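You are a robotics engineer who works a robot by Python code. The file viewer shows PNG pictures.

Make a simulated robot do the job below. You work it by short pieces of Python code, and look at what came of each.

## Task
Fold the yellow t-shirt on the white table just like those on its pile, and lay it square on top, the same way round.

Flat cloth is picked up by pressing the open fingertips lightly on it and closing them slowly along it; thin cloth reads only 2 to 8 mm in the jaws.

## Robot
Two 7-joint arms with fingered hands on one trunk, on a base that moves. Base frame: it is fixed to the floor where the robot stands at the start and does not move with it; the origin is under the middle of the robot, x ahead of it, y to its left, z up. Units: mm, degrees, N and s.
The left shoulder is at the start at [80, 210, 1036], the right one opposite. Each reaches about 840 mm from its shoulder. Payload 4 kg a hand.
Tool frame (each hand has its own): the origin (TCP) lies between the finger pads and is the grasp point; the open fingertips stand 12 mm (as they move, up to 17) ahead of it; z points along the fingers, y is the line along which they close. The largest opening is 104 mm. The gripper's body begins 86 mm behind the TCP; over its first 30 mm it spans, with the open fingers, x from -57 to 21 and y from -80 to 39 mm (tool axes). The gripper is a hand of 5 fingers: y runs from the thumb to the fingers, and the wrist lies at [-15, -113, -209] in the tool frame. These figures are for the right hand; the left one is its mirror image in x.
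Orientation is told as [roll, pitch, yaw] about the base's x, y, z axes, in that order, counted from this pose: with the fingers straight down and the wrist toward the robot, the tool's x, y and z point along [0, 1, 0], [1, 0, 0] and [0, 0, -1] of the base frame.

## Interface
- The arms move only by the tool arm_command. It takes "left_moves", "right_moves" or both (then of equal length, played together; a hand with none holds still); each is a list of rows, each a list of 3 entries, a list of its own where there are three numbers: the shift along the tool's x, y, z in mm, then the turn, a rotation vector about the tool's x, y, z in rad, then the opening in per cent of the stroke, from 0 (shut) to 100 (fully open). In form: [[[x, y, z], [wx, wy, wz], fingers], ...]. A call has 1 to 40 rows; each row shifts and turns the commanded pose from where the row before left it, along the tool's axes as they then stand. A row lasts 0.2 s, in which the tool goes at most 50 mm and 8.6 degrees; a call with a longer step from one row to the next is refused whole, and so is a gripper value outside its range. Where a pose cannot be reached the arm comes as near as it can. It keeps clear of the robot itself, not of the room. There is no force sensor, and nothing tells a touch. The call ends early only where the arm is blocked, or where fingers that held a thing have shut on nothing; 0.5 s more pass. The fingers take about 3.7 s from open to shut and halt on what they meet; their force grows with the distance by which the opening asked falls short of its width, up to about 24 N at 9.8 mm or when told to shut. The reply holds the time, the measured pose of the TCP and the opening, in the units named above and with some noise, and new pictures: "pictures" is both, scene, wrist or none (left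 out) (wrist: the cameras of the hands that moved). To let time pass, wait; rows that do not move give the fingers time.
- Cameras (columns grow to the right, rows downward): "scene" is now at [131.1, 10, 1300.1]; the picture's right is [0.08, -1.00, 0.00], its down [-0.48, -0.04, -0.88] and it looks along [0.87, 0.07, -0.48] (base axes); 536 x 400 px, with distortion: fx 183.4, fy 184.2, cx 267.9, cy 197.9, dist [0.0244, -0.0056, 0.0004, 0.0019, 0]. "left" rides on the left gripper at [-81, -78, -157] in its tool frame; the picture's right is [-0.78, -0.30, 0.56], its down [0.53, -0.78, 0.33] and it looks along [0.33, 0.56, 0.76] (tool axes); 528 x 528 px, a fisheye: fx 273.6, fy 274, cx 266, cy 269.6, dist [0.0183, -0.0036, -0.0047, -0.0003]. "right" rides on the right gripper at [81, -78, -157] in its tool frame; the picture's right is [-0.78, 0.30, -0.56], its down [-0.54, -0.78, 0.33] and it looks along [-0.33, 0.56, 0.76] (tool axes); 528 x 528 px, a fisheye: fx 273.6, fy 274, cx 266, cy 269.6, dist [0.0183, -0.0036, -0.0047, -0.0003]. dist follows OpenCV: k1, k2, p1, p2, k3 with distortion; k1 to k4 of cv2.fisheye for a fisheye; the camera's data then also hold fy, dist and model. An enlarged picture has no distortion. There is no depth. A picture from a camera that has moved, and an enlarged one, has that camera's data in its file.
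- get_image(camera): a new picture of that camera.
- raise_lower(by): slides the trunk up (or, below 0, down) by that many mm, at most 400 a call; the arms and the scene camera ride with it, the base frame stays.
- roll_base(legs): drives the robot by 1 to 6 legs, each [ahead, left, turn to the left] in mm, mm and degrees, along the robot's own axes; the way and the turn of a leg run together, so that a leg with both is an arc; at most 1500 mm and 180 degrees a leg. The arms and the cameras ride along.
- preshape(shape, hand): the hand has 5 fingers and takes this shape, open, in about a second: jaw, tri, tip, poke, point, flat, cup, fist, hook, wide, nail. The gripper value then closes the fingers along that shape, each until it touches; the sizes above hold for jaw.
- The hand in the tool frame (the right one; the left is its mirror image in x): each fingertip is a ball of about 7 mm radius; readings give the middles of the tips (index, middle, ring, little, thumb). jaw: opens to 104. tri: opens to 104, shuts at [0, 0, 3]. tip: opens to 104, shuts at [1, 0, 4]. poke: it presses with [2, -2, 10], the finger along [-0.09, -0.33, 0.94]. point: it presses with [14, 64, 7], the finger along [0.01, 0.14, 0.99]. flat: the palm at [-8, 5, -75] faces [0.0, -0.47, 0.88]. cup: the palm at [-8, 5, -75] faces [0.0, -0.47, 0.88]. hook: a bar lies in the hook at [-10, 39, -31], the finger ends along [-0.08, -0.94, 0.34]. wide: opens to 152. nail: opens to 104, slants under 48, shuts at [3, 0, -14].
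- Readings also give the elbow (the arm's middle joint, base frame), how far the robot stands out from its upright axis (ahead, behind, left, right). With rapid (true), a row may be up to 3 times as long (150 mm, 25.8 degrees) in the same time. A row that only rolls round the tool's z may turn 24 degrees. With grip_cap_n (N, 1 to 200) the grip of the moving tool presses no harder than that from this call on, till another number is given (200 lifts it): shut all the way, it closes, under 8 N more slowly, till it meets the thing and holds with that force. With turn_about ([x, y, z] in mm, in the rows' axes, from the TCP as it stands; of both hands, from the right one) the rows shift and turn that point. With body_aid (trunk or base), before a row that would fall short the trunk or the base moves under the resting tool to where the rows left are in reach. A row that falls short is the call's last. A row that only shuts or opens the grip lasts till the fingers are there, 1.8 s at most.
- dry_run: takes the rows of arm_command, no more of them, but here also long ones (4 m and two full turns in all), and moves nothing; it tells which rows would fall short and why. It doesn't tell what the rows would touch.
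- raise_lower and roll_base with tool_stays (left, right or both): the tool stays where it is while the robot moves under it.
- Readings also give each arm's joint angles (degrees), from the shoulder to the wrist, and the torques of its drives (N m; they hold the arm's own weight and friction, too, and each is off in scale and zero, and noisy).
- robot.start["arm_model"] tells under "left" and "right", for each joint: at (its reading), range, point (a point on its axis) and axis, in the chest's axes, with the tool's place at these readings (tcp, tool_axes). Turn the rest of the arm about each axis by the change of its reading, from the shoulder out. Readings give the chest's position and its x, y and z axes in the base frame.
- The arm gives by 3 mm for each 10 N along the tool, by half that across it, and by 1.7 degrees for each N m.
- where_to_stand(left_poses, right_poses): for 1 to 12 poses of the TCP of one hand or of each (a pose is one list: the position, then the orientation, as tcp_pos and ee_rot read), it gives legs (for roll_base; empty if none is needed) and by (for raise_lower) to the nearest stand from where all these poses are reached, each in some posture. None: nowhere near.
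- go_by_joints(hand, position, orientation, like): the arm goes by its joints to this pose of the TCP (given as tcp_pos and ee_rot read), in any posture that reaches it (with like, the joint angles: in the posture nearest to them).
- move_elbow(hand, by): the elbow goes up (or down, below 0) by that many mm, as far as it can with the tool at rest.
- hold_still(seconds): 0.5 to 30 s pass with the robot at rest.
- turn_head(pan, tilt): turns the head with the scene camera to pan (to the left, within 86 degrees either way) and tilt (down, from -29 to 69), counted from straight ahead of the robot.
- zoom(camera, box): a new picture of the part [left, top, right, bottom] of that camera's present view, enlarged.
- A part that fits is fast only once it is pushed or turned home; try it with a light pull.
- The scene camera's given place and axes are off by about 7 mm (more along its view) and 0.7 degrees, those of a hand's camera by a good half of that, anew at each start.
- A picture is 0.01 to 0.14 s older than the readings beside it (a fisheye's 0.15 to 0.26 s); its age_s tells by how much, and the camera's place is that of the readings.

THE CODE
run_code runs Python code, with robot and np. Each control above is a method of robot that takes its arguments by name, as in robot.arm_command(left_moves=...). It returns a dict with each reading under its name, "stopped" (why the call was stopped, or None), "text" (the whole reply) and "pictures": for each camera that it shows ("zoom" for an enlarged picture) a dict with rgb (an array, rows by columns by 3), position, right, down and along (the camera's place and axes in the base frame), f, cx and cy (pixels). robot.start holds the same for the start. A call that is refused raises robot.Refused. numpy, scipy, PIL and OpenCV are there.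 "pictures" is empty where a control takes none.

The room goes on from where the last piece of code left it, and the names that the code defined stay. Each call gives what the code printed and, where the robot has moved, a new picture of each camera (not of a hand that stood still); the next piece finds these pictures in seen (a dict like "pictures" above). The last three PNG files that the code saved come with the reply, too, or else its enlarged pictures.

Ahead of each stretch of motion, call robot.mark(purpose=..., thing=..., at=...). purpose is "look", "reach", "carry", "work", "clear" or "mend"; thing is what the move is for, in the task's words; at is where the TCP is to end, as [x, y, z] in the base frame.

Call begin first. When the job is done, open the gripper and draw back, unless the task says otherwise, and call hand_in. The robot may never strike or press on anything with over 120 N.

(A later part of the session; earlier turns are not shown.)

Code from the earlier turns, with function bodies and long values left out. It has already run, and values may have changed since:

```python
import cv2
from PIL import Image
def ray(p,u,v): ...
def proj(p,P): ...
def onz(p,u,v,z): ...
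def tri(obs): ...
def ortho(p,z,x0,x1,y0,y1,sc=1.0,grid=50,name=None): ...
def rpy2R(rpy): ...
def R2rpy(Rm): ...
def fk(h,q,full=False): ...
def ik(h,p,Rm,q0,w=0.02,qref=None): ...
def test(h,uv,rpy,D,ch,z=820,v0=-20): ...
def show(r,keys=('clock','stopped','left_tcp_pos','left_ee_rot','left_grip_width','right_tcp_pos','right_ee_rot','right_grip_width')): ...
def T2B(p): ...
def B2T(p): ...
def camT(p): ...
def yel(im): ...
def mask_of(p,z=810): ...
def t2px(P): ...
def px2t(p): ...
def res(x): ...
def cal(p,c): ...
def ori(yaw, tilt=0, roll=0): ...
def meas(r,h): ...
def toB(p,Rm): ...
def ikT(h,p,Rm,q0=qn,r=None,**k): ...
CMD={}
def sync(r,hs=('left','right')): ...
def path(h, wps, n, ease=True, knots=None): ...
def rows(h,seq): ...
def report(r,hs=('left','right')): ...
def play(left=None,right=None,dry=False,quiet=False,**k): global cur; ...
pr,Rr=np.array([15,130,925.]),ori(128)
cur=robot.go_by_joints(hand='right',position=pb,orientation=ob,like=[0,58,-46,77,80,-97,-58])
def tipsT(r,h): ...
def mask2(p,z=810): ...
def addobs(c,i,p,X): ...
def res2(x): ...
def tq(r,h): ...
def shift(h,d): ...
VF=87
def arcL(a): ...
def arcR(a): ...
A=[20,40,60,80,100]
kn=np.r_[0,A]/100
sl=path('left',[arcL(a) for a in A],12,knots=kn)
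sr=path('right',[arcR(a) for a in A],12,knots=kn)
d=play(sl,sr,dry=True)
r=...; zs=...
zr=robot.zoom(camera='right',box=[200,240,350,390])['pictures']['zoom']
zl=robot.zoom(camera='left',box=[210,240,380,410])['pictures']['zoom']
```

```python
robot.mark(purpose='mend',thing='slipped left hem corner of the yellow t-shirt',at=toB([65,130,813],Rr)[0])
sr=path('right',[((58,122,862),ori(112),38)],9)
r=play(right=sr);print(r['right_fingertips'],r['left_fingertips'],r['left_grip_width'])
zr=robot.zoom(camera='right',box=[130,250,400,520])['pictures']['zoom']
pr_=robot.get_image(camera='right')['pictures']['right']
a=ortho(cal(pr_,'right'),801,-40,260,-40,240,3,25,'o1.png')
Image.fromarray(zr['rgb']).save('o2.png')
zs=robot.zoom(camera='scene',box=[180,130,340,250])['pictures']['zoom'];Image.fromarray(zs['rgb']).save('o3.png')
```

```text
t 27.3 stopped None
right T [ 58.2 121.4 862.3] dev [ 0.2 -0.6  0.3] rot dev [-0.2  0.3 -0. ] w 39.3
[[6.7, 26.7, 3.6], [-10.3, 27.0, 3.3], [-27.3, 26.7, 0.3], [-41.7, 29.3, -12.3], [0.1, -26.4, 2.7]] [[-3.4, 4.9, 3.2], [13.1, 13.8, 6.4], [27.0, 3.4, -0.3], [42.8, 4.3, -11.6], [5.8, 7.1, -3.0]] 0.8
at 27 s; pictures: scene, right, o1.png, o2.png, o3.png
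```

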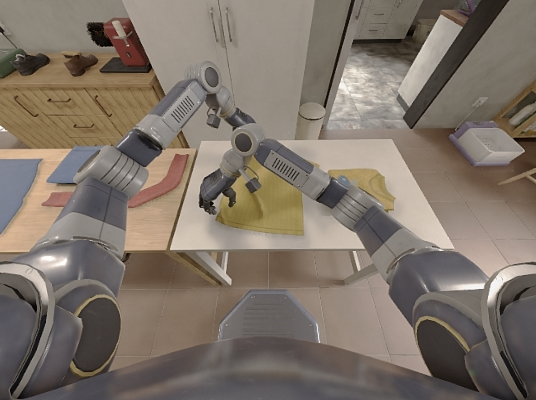

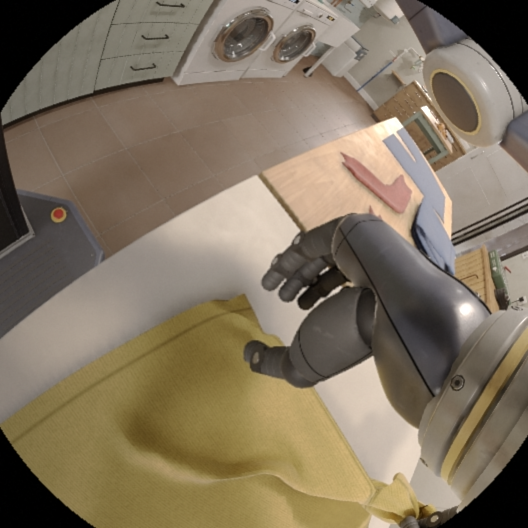

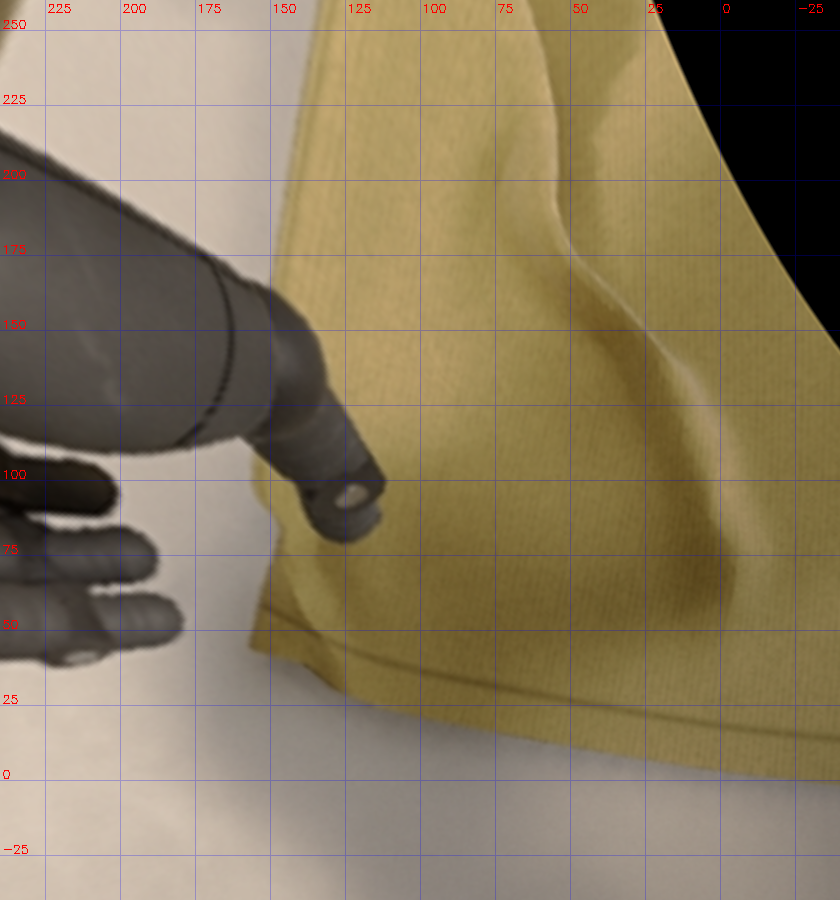

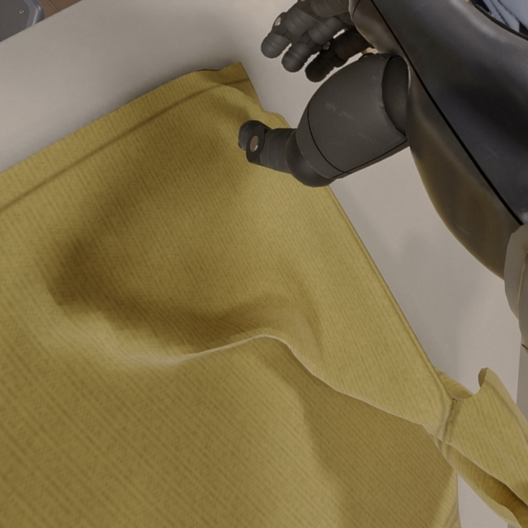

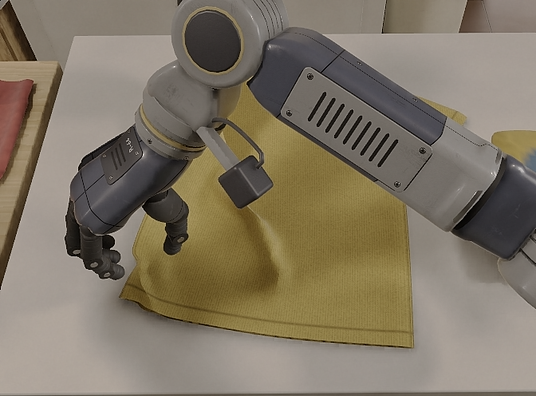

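```python
zsT=cal(zs,'scene');prT=cal(pr_,'right')
print('corner',tri([(zsT,119,297),(prT,245,294)]))
print('armpit',tri([(prT,368,502),(cal(seen['left'],'left') if 'left' in seen else None,335,313)]) if 'left' in seen else None)
print(list(seen))
sr=path('right',[((66,135,850),ori(60),36),((72,141,826),ori(12),36),((72,141,814),None,36)],20)
d=play(right=sr,dry=True)
for p,Rm in [((72,141,814),ori(12)),((45,90,860),ori(12,0,20)),((45,35,825),ori(12,0,40))]:
    print(ikT('right',p,Rm,q0=cur['right_joint angles']))
print(B2T(cur['left_elbow']),B2T(cur['right_elbow']),cur['right_joint angles'])
```

```text
corner (array([ 45.7, 158.1, 800.5]), [0.5, 0.5])
armpit (array([246.6,  75.7, 865. ]), [5.3, 5.3])
['scene', 'right', 'left']
right_moves max step 10.4 6.8
every row is in reach
right fingertips at the last pose, as now bent (base frame): [[747.0, 330.0, 810.0], [754.0, 315.0, 810.0], [760.0, 300.0, 814.0], [769.0, 288.0, 826.0], [700.0, 302.0, 811.0]]
(array([-21.,  44., -56.,  85.,   3., -93.,  63.]), np.float64(0.0), np.float64(0.0), array([ -65., -175.,  912.]), array([ -36.,  103., 1023.]))
(array([ -7.,  25., -46., 110.,   4., -88.,  53.]), np.float64(0.0), np.float64(0.0), array([-142., -229.,  859.]), array([ -48.,  -17., 1051.]))
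(array([ 15.,  -1., -38., 114.,  24., -67.,  25.]), np.float64(0.0), np.float64(0.0), array([-281., -236.,  837.]), array([ -36., -131.,  976.]))
[  14.27820166  295.26451354 1064.        ] [ -10.93581749 -231.39880703  968.        ] [-3.5, 57.9, -56.5, 74.5, 76.1, -83.6, -47.9]
at 27 s; pictures: scene
```

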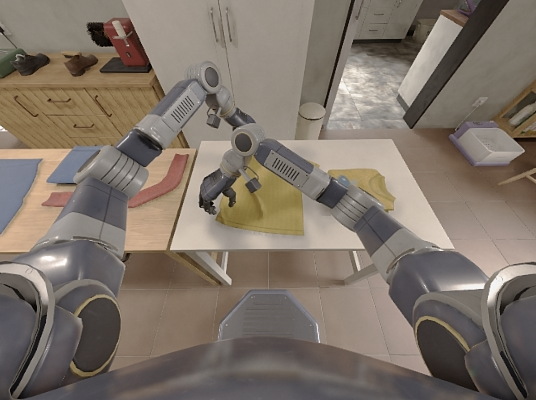

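```python
sr=path('right',[((66,134,850),ori(62),35),((73,140,828),ori(12),35),((73,140,810.8),None,35)],20)
r=play(right=sr);print(tipsT(r,'right').round(1),r['left_grip_width'],tq(r,'right'))
zr=robot.zoom(camera='right',box=[190,240,350,400])['pictures']['zoom']
```

```text
t 31.8 stopped None
right T [ 73.2 139.5 812.6] dev [ 0.2 -0.5  1.8] rot dev [-0.   0.1 -0. ] w 38.9
[[ 96.3 150.6 808.7]
 [100.9 134.8 809.6]
 [105.  118.3 812.3]
 [109.  104.7 823.8]
 [ 47.1 133.4 810.6]] 0.8 [-0.36 10.37  2.71  2.67 -0.55  0.24  0.  ]
at 32 s; pictures: scene, right, 053_zoom.png
```

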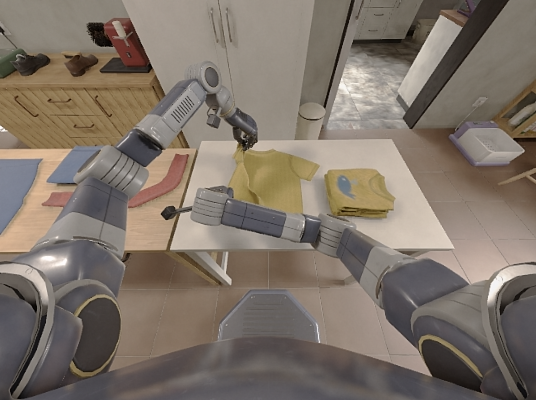

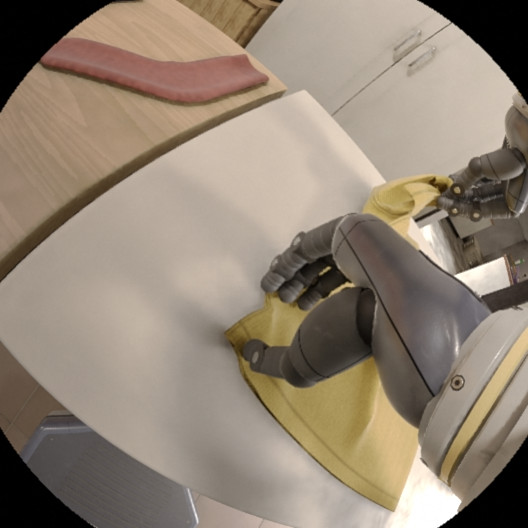

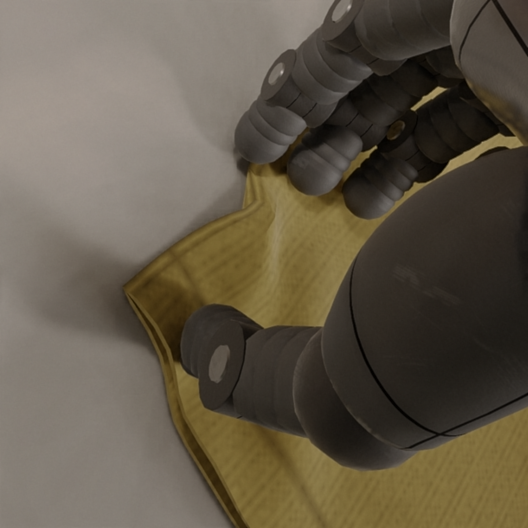

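```python
p_end=shift('right',[0,12,0])
sr=path('right',[(shift('right',[0,2,0]),ori(12,2),31),(p_end,ori(12,2),0)],12,ease=False,knots=[0,0.15,1]);sr+=[sr[-1]]*4
r=play(right=sr,grip_cap_n=7);print(r['right_fingertips'],r['left_grip_width'],r['left_fingertips'])
zr=robot.zoom(camera='right',box=[210,250,340,380])['pictures']['zoom']
```

```text
t 35.9 stopped None
right T [ 84.8 141.5 812.3] dev [ 0.1 -1.   1.5] rot dev [-0.5  0.3 -0.1] w 6.3
[[6.6, 9.5, 4.1], [-10.1, 8.9, 3.2], [-26.7, 5.6, -0.5], [-41.9, 7.4, -11.6], [-0.2, -5.9, 0.8]] 0.8 [[-3.4, 4.9, 3.2], [13.1, 13.8, 6.4], [27.0, 3.4, -0.3], [42.8, 4.3, -11.6], [5.8, 7.1, -3.0]]
at 36 s; pictures: scene, right, 056_zoom.png
```

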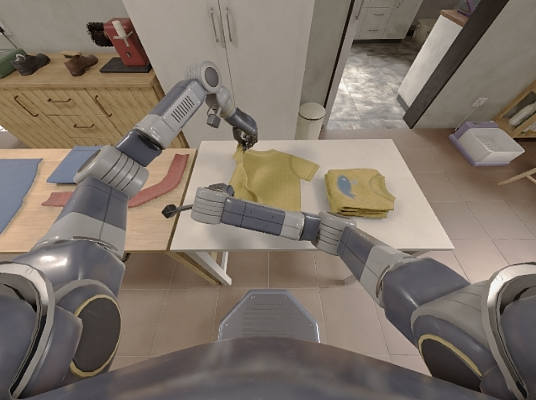

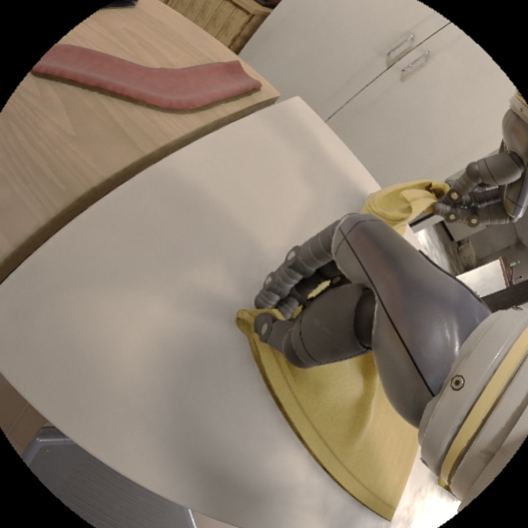

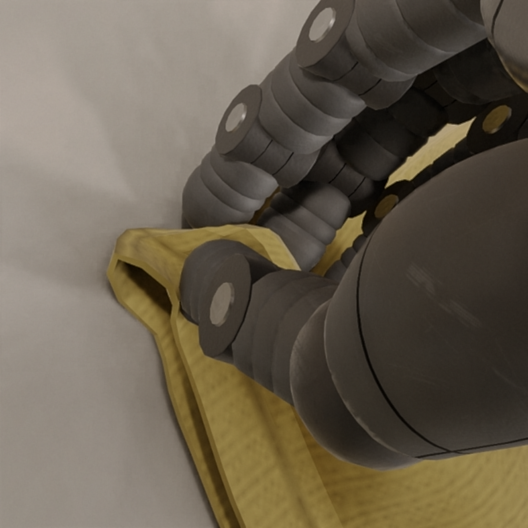

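```python
robot.mark(purpose='work',thing='fold the left side of the yellow t-shirt inward',at=toB([42,45,826],Rr)[0])
sr=path('right',[((58,143,826),ori(10,0,3),0),((43,124,850),ori(8,0,12),0),((41,90,860),ori(8,0,22),0)],12)
r=play(right=sr);print(r['right_fingertips'],r['left_grip_width'],r['left_fingertips'])
zs=robot.zoom(camera='scene',box=[180,130,340,250])['pictures']['zoom']
pl_=robot.get_image(camera='left')['pictures']['left']
a=ortho(cal(pl_,'left'),801,-60,440,-260,280,1.6,50,'o1.png')
Image.fromarray(zs['rgb']).save('o2.png');Image.fromarray(pl_['rgb']).save('o3.png')
```

```text
t 39.3 stopped None
right T [ 41.3  89.4 861.2] dev [ 0.3 -0.6  1.2] rot dev [-0.3 -0.   0.1] w 3.1
[[5.4, 8.3, 3.8], [-11.1, 6.7, 2.5], [-26.5, 3.1, 0.1], [-41.7, 5.2, -11.9], [0.6, -6.1, 2.3]] 0.8 [[-3.4, 4.9, 3.2], [13.1, 13.8, 6.4], [27.0, 3.4, -0.3], [42.8, 4.3, -11.6], [5.8, 7.1, -3.0]]
at 39 s; pictures: scene, right, o1.png, o2.png, o3.png
```

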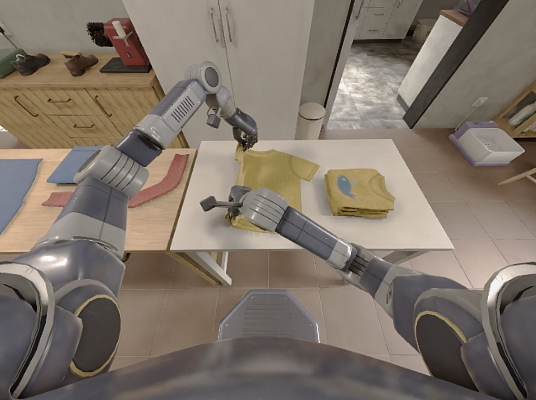

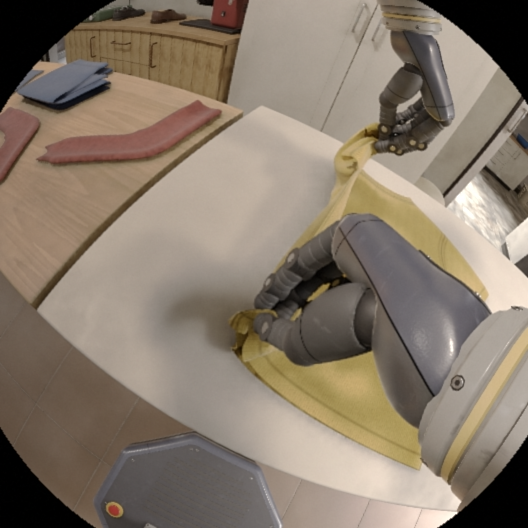

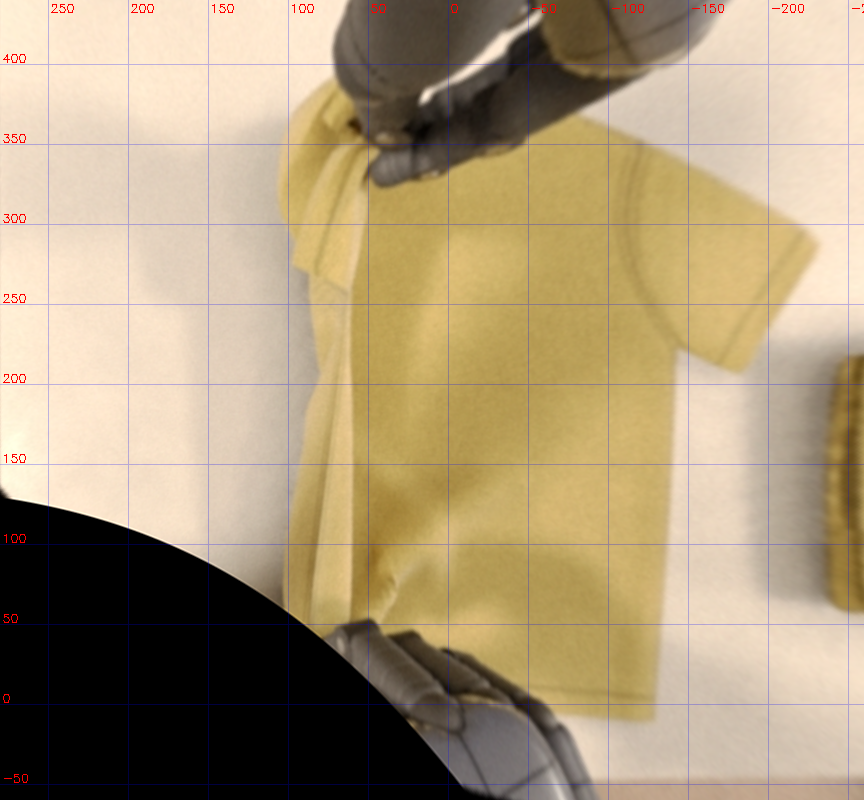

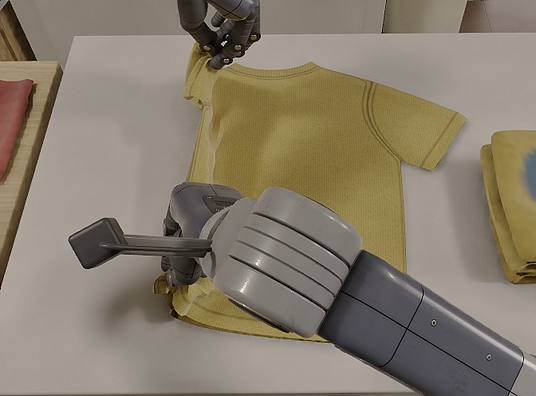

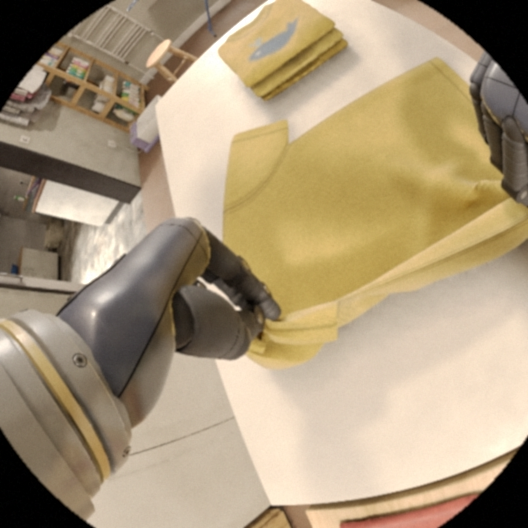

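```python
sl=path('left',[((278,38,884),ori(-92,-15,8),0),((278,13,852),ori(-97,-19,9),0),((277,3,826),ori(-100,-22,10),0)],12)
sr=path('right',[((41,72,854),ori(8,0,30),0),((41,58,842),ori(8,0,36),0),((41,52,832),ori(8,0,38),0)],12)
d=play(sl,sr,dry=True)
if 'every row is in reach' in d['text']:
    r=play(sl,sr);print(r['right_fingertips'],r['left_fingertips'])
    zs=robot.zoom(camera='scene',box=[180,130,340,250])['pictures']['zoom']
```

```text
left_moves max step 12.1 2.5
right_moves max step 5.7 1.9
every row is in reach
left fingertips at the last pose, as now bent (base frame): [[952.0, 221.0, 822.0], [968.0, 213.0, 818.0], [982.0, 221.0, 830.0], [995.0, 215.0, 843.0], [960.0, 216.0, 828.0]]
right fingertips at the last pose, as now bent (base frame): [[719.0, 229.0, 834.0], [723.0, 215.0, 824.0], [725.0, 200.0, 817.0], [733.0, 183.0, 817.0], [708.0, 218.0, 832.0]]
t 42.9 stopped None
left T [275.6   2.8 827.2] dev [-1.4 -0.2  1.2] rot dev [-0.2  0.1  0.2] w 0.8
right T [ 40.7  51.3 833.3] dev [-0.3 -0.7  1.3] rot dev [-0.1  0.4 -0.1] w 3.1
[[5.4, 8.3, 3.8], [-11.1, 6.7, 2.5], [-26.5, 3.1, 0.1], [-41.7, 5.2, -11.9], [0.6, -6.1, 2.3]] [[-3.4, 4.9, 3.2], [13.1, 13.8, 6.4], [27.0, 3.4, -0.3], [42.8, 4.3, -11.6], [5.8, 7.1, -3.0]]
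at 43 s; pictures: scene, right, left, 064_zoom.png
```

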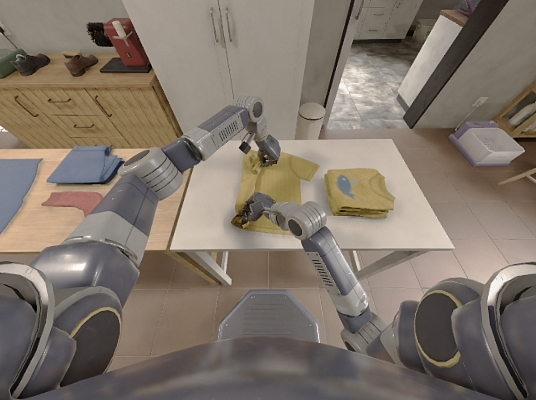

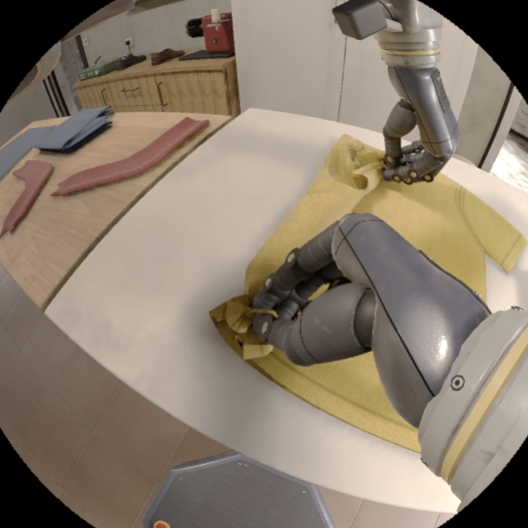

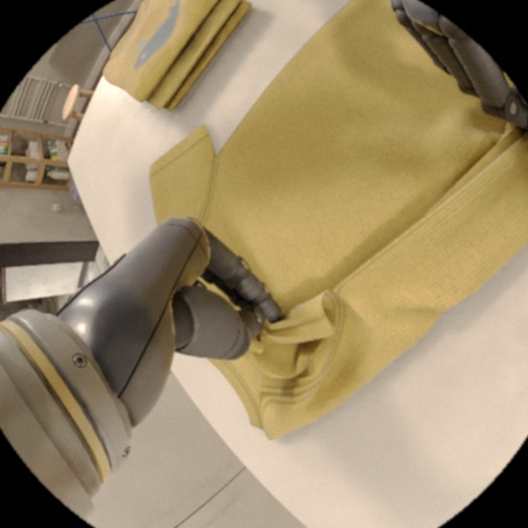

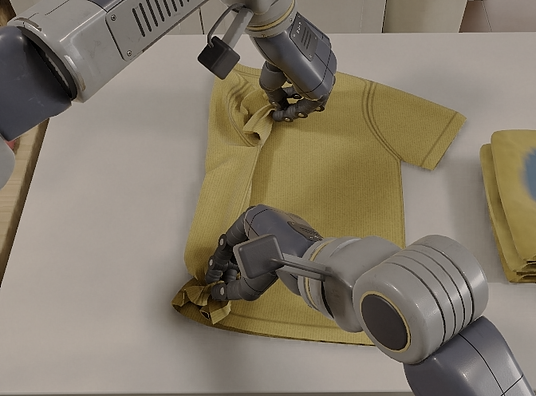

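```python
a=ortho(cal(zs,'scene'),805,-60,440,-260,200,1.6,50)
b=ortho(cal(seen['left'],'left'),805,-60,440,-260,200,1.6,50)
Image.fromarray(np.hstack([a,b])).save('o1.png')
zr=robot.zoom(camera='right',box=[190,250,330,390])['pictures']['zoom']
zl=robot.zoom(camera='left',box=[210,270,380,440])['pictures']['zoom']
zr2=robot.zoom(camera='right',box=[310,110,430,230])['pictures']['zoom']
Image.fromarray(np.hstack([zr['rgb'],zl['rgb'],zr2['rgb']])).save('o3.png')
```

```text
at 43 s; pictures: o1.png, o3.png
```

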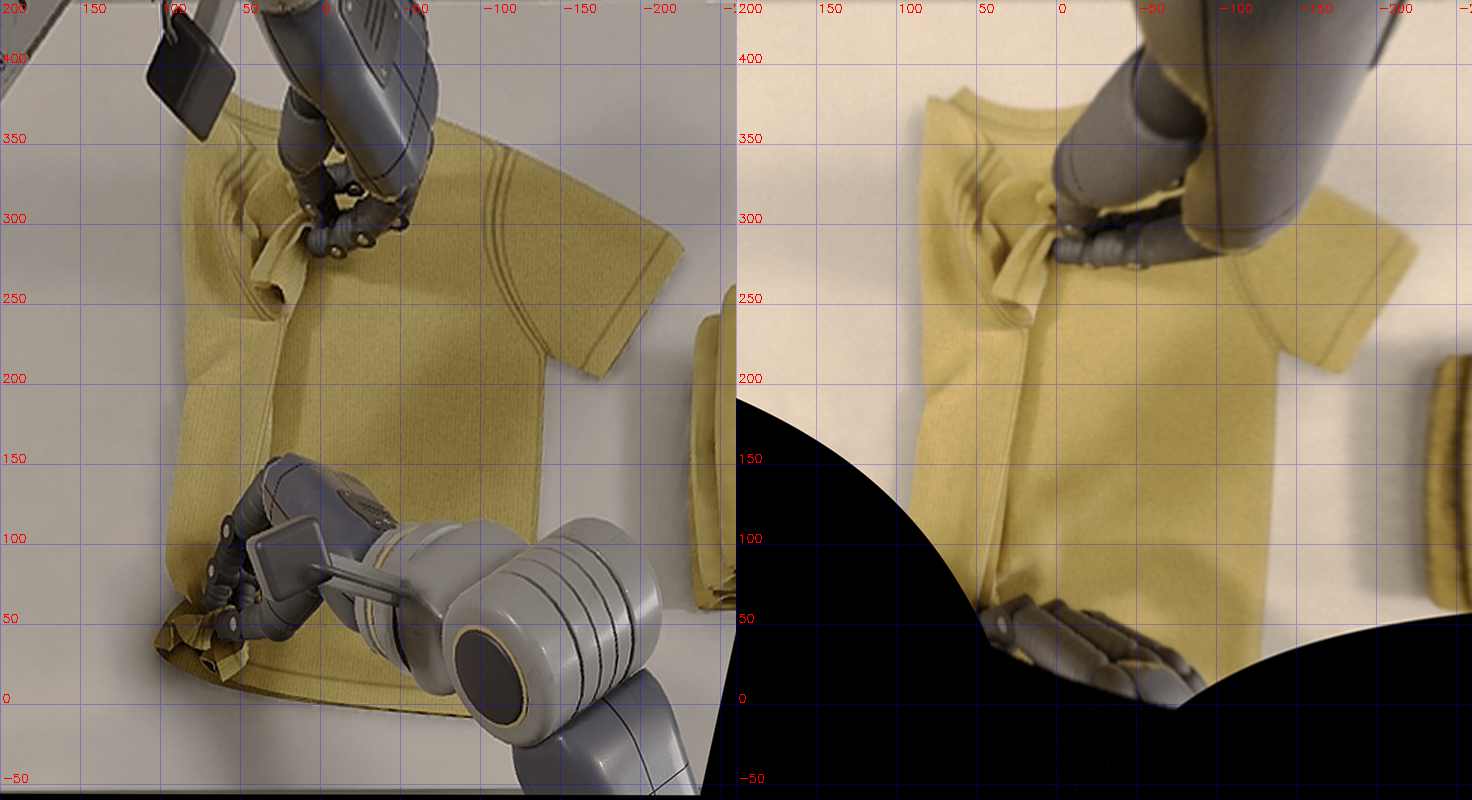

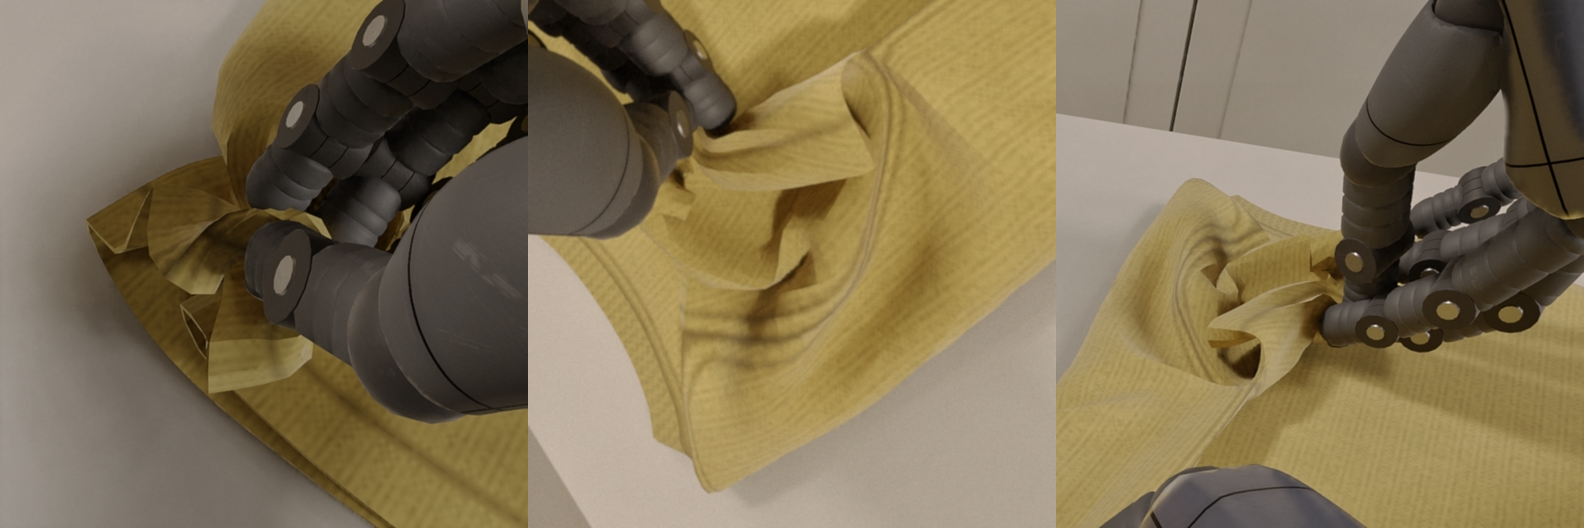

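```python
robot.mark(purpose='clear',thing='left side of the yellow t-shirt',at=toB([277,-10,830],Rr)[0])
sl=path('left',[((274,15,821),ori(-98,-12,6),0),((274,12,822),ori(-98,-8,4),18),((273,-6,825),ori(-96,-4,2),48)],13,knots=[0,0.3,0.6,1],ease=False)
sr=path('right',[((36,56,829),ori(8,0,36),0),((30,55,829),ori(8,0,36),18),((20,52,830),ori(8,0,36),48)],13,knots=[0,0.3,0.6,1],ease=False)
r=play(sl,sr);print(r['right_fingertips'],r['left_fingertips'])
def look(z=805,box=[180,130,340,250]):
    global zs
    zs=robot.zoom(camera='scene',box=box)['pictures']['zoom']
    return ortho(cal(zs,'scene'),z,-60,440,-260,200,1.6,50)
a=look();Image.fromarray(a).save('o1.png')
zr=robot.zoom(camera='right',box=[170,230,350,410])['pictures']['zoom']
zl=robot.zoom(camera='left',box=[210,250,410,450])['pictures']['zoom']
zr2=robot.zoom(camera='right',box=[310,110,430,230])['pictures']['zoom']
Image.fromarray(np.hstack([zr['rgb'],zl['rgb'],zr2['rgb']])).save('o3.png')
```

```text
t 46.0 stopped None
left T [271.7  -6.7 825.9] dev [-1.3 -0.7  0.9] rot dev [-0.1  0.1  0.1] w 47.7
right T [ 19.2  51.3 831. ] dev [-0.8 -0.7  1. ] rot dev [ 0.   0.4 -0.1] w 48.3
[[5.8, 31.2, 3.5], [-11.6, 32.5, 4.6], [-28.1, 32.5, 0.6], [-42.4, 33.5, -11.8], [-0.2, -32.1, 2.9]] [[-6.1, 31.7, 3.6], [11.0, 32.3, 4.4], [28.2, 32.0, 0.3], [42.9, 33.8, -12.1], [1.1, -32.6, 3.0]]
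at 46 s; pictures: scene, right, left, o1.png, o3.png
```

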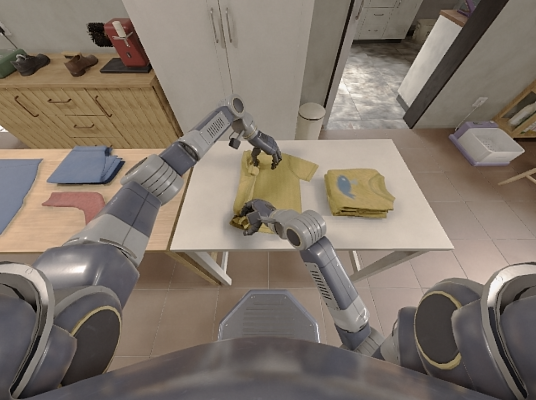

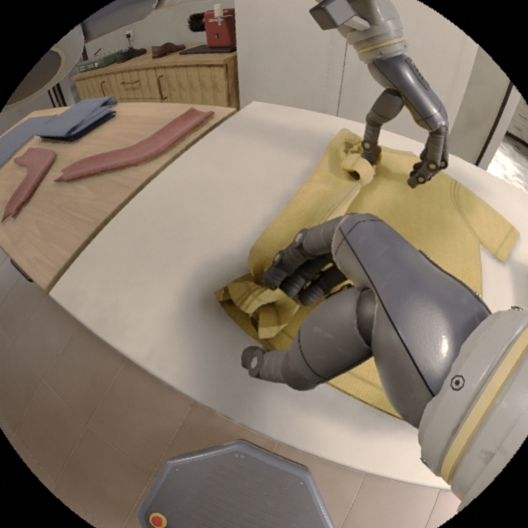

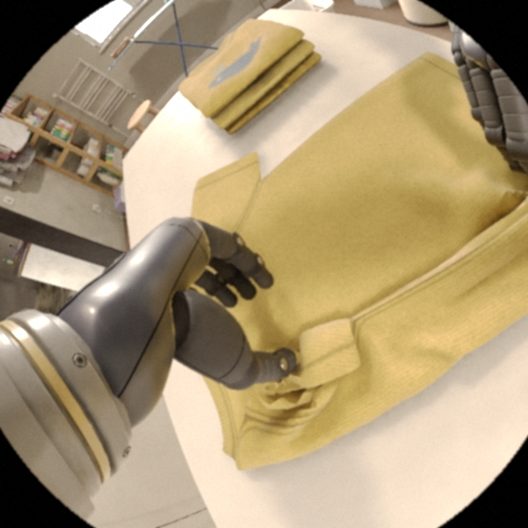

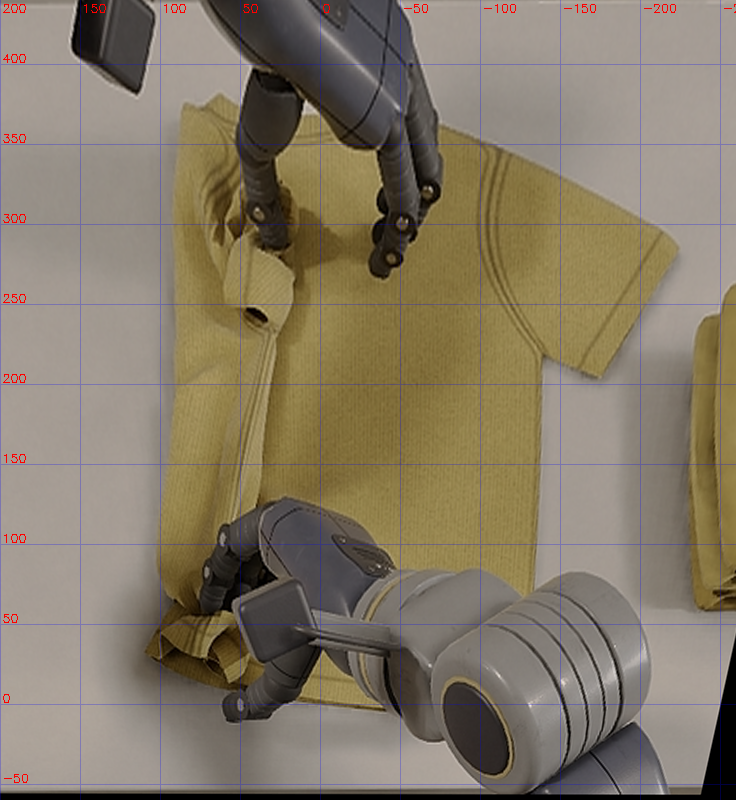

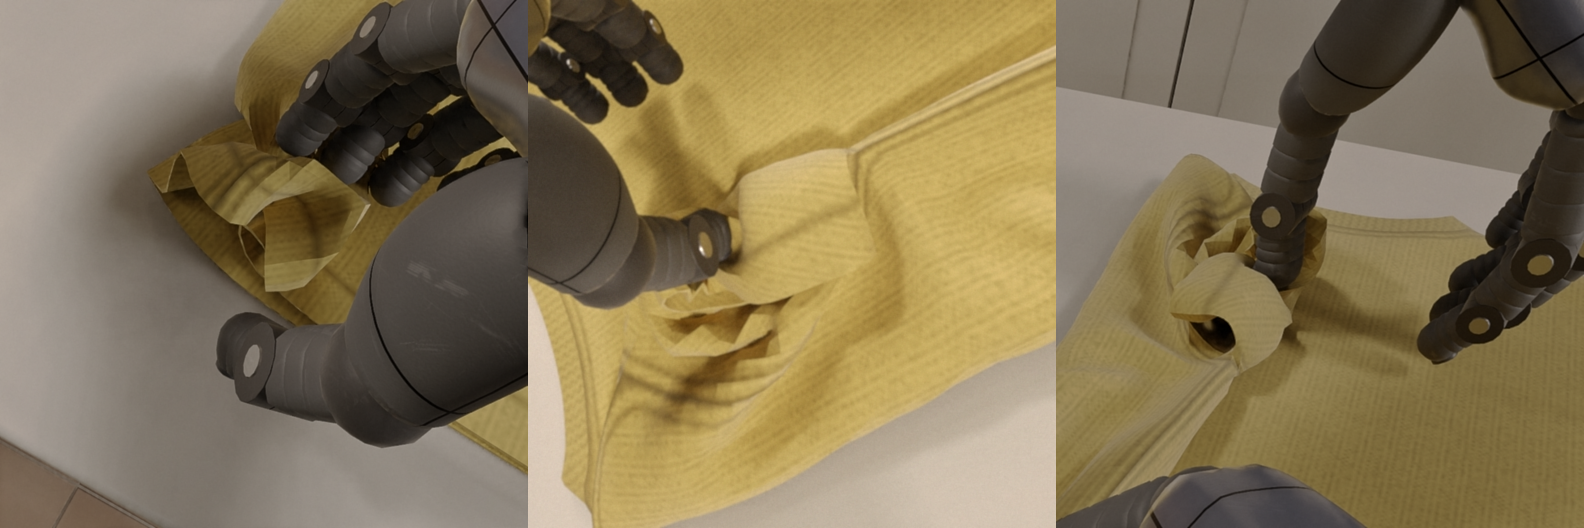

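```python
sl=path('left',[((271,-35,826),ori(-92,0,2),48),((268,-70,828),ori(-90,0,2),48),((262,-88,846),ori(-85,0,2),45),((240,-40,905),ori(-70,0,2),40)],18)
sr=path('right',[((10,45,834),ori(8,0,34),48),((2,38,848),ori(8,0,30),45),((0,35,900),ori(15,0,12),40)],18)
d=play(sl,sr,dry=True)
if 'every row is in reach' in d['text']:
    r=play(sl,sr)
    a=look();Image.fromarray(a).save('o1.png')
```

```text
left_moves max step 14.2 2.4
right_moves max step 7.2 2.0
every row is in reach
left fingertips at the last pose, as now bent (base frame): [[940.0, 144.0, 902.0], [954.0, 153.0, 902.0], [968.0, 162.0, 907.0], [982.0, 168.0, 919.0], [910.0, 201.0, 903.0]]
right fingertips at the last pose, as now bent (base frame): [[703.0, 214.0, 898.0], [712.0, 200.0, 895.0], [721.0, 185.0, 895.0], [729.0, 170.0, 904.0], [650.0, 180.0, 898.0]]
t 50.0 stopped None
left T [238.3 -40.1 906.2] dev [-1.7 -0.1  1.2] rot dev [-0.1  0.1  0.2] w 41.6
right T [5.000e-01 3.480e+01 9.015e+02] dev [ 0.5 -0.2  1.5] rot dev [-0.   0.1 -0.2] w 42.4
at 50 s; pictures: scene, right, left, o1.png
```

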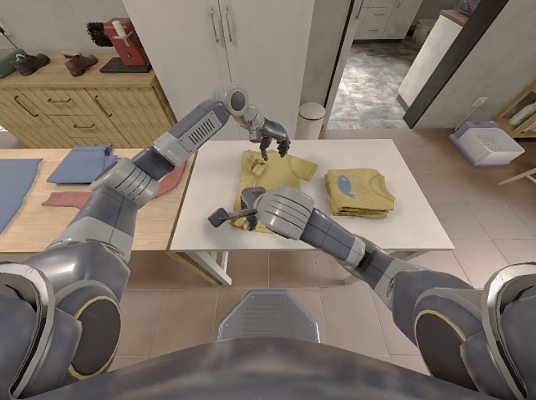

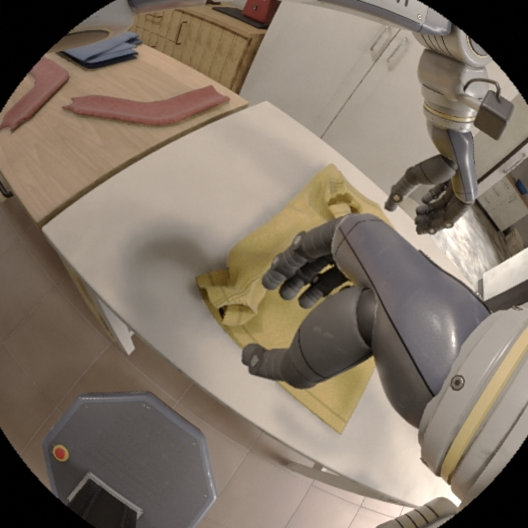

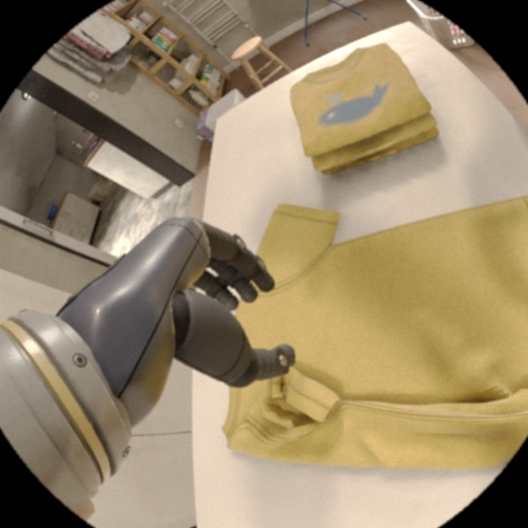

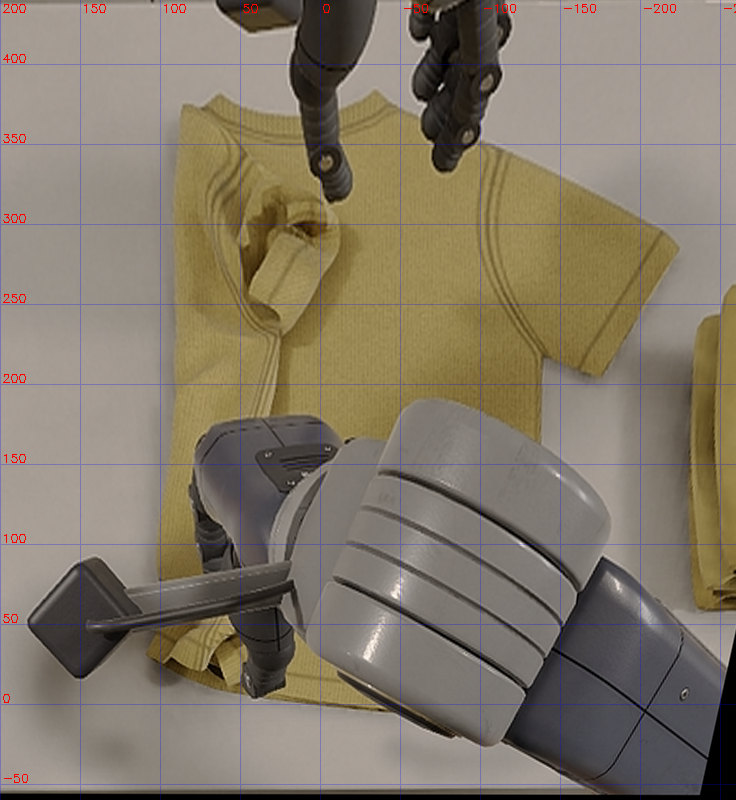

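```python
np.set_printoptions(suppress=True)
zr=robot.zoom(camera='right',box=[180,235,290,345])['pictures']['zoom']
zl=robot.zoom(camera='left',box=[220,330,370,480])['pictures']['zoom']
zs2=robot.zoom(camera='scene',box=[225,143,305,203])['pictures']['zoom']
Image.fromarray(np.hstack([zr['rgb'],zl['rgb']])).save('o3.png')
Image.fromarray(zs2['rgb']).save('o2.png')
a=ortho(cal(zr,'right'),810,-30,170,-20,160,4,25)
b=ortho(cal(seen['left'],'left'),810,20,420,-200,160,2,50)
Image.fromarray(np.hstack([a,b])).save('o1.png')
```

```text
at 50 s; pictures: o3.png, o2.png, o1.png
```

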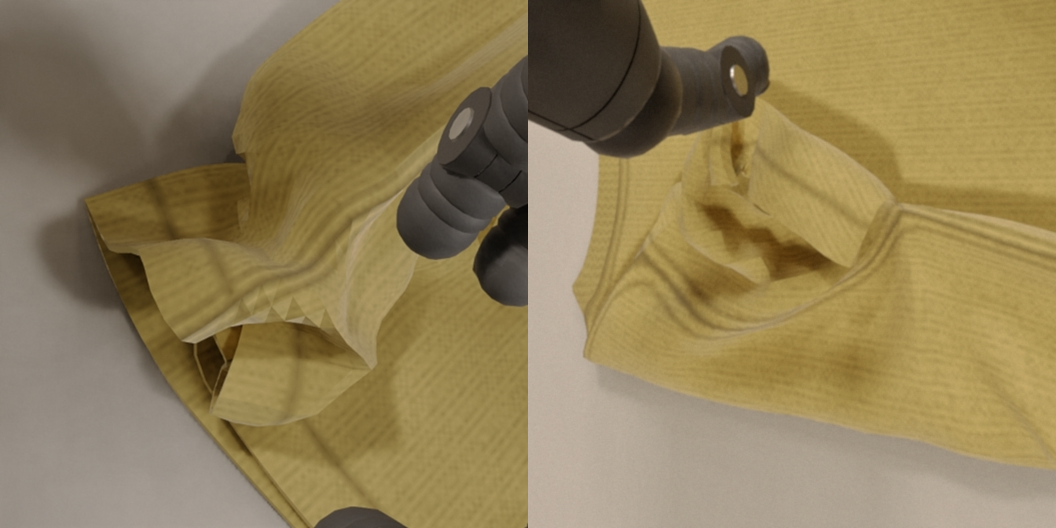

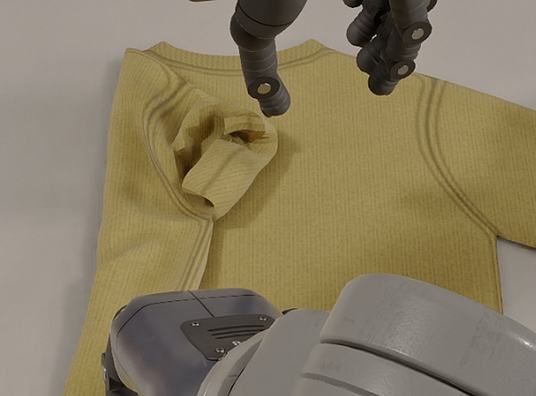

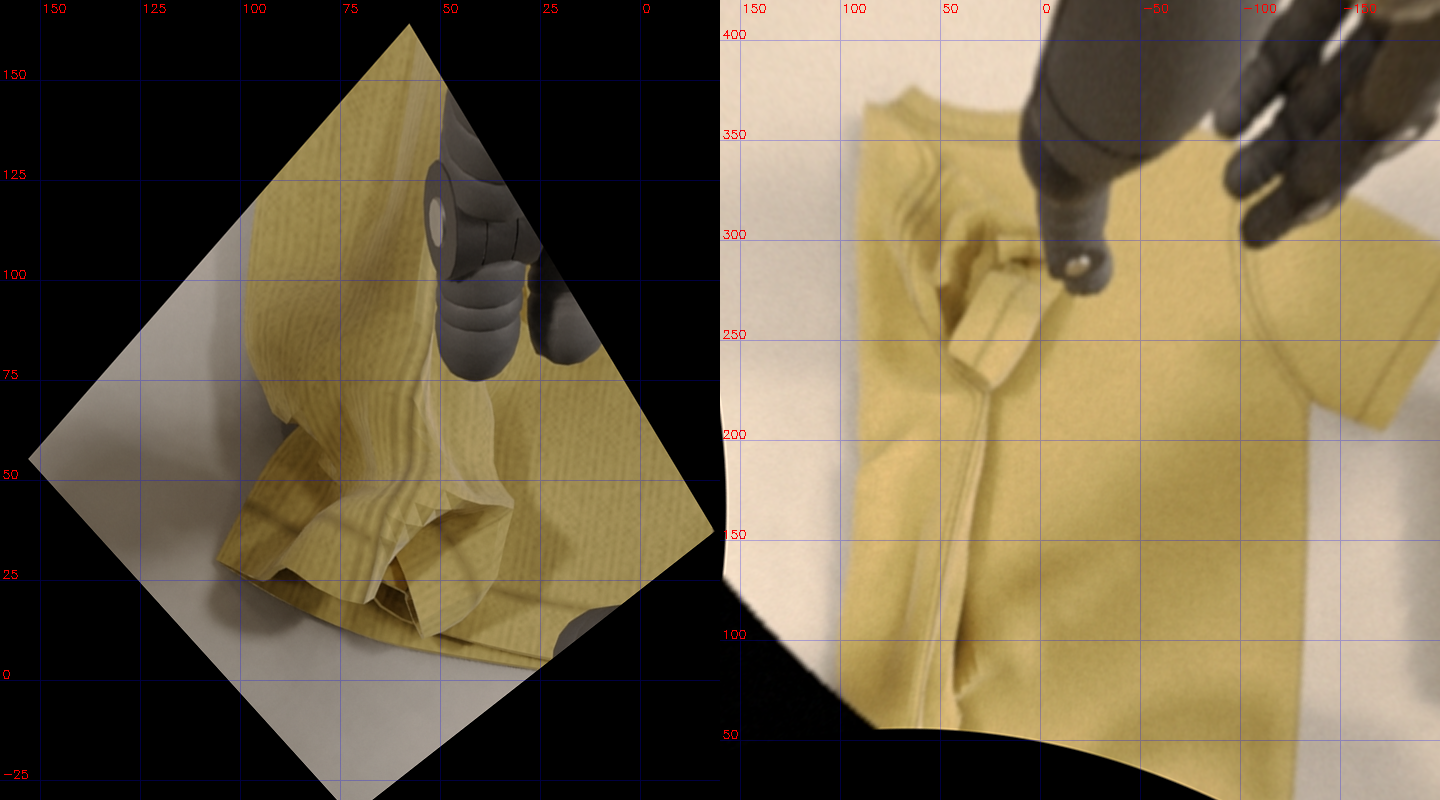

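```python
def big(z,sc=2,step=50):
    im=cv2.resize(z['rgb'],None,fx=sc,fy=sc,interpolation=cv2.INTER_CUBIC)
    im=np.clip((im.astype(float)-im.mean())*1.35+135,0,255).astype(np.uint8)
    for x in range(0,z['rgb'].shape[1],step): cv2.line(im,(x*sc,0),(x*sc,8),(0,0,255),1);cv2.putText(im,str(x),(x*sc+2,20),0,0.45,(0,0,255),1)
    for y in range(0,z['rgb'].shape[0],step): cv2.line(im,(0,y*sc),(8,y*sc),(0,0,255),1);cv2.putText(im,str(y),(10,y*sc+5),0,0.45,(0,0,255),1)
    return im
zA=robot.zoom(camera='scene',box=[244,152,276,180])['pictures']['zoom']
zB=robot.zoom(camera='left',box=[250,350,346,446])['pictures']['zoom']
zC=robot.zoom(camera='right',box=[310,165,375,230])['pictures']['zoom']
Image.fromarray(big(zA)).save('o1.png');Image.fromarray(big(zB)).save('o2.png');Image.fromarray(big(zC)).save('o3.png')
```

```text
at 50 s; pictures: o1.png, o2.png, o3.png
```

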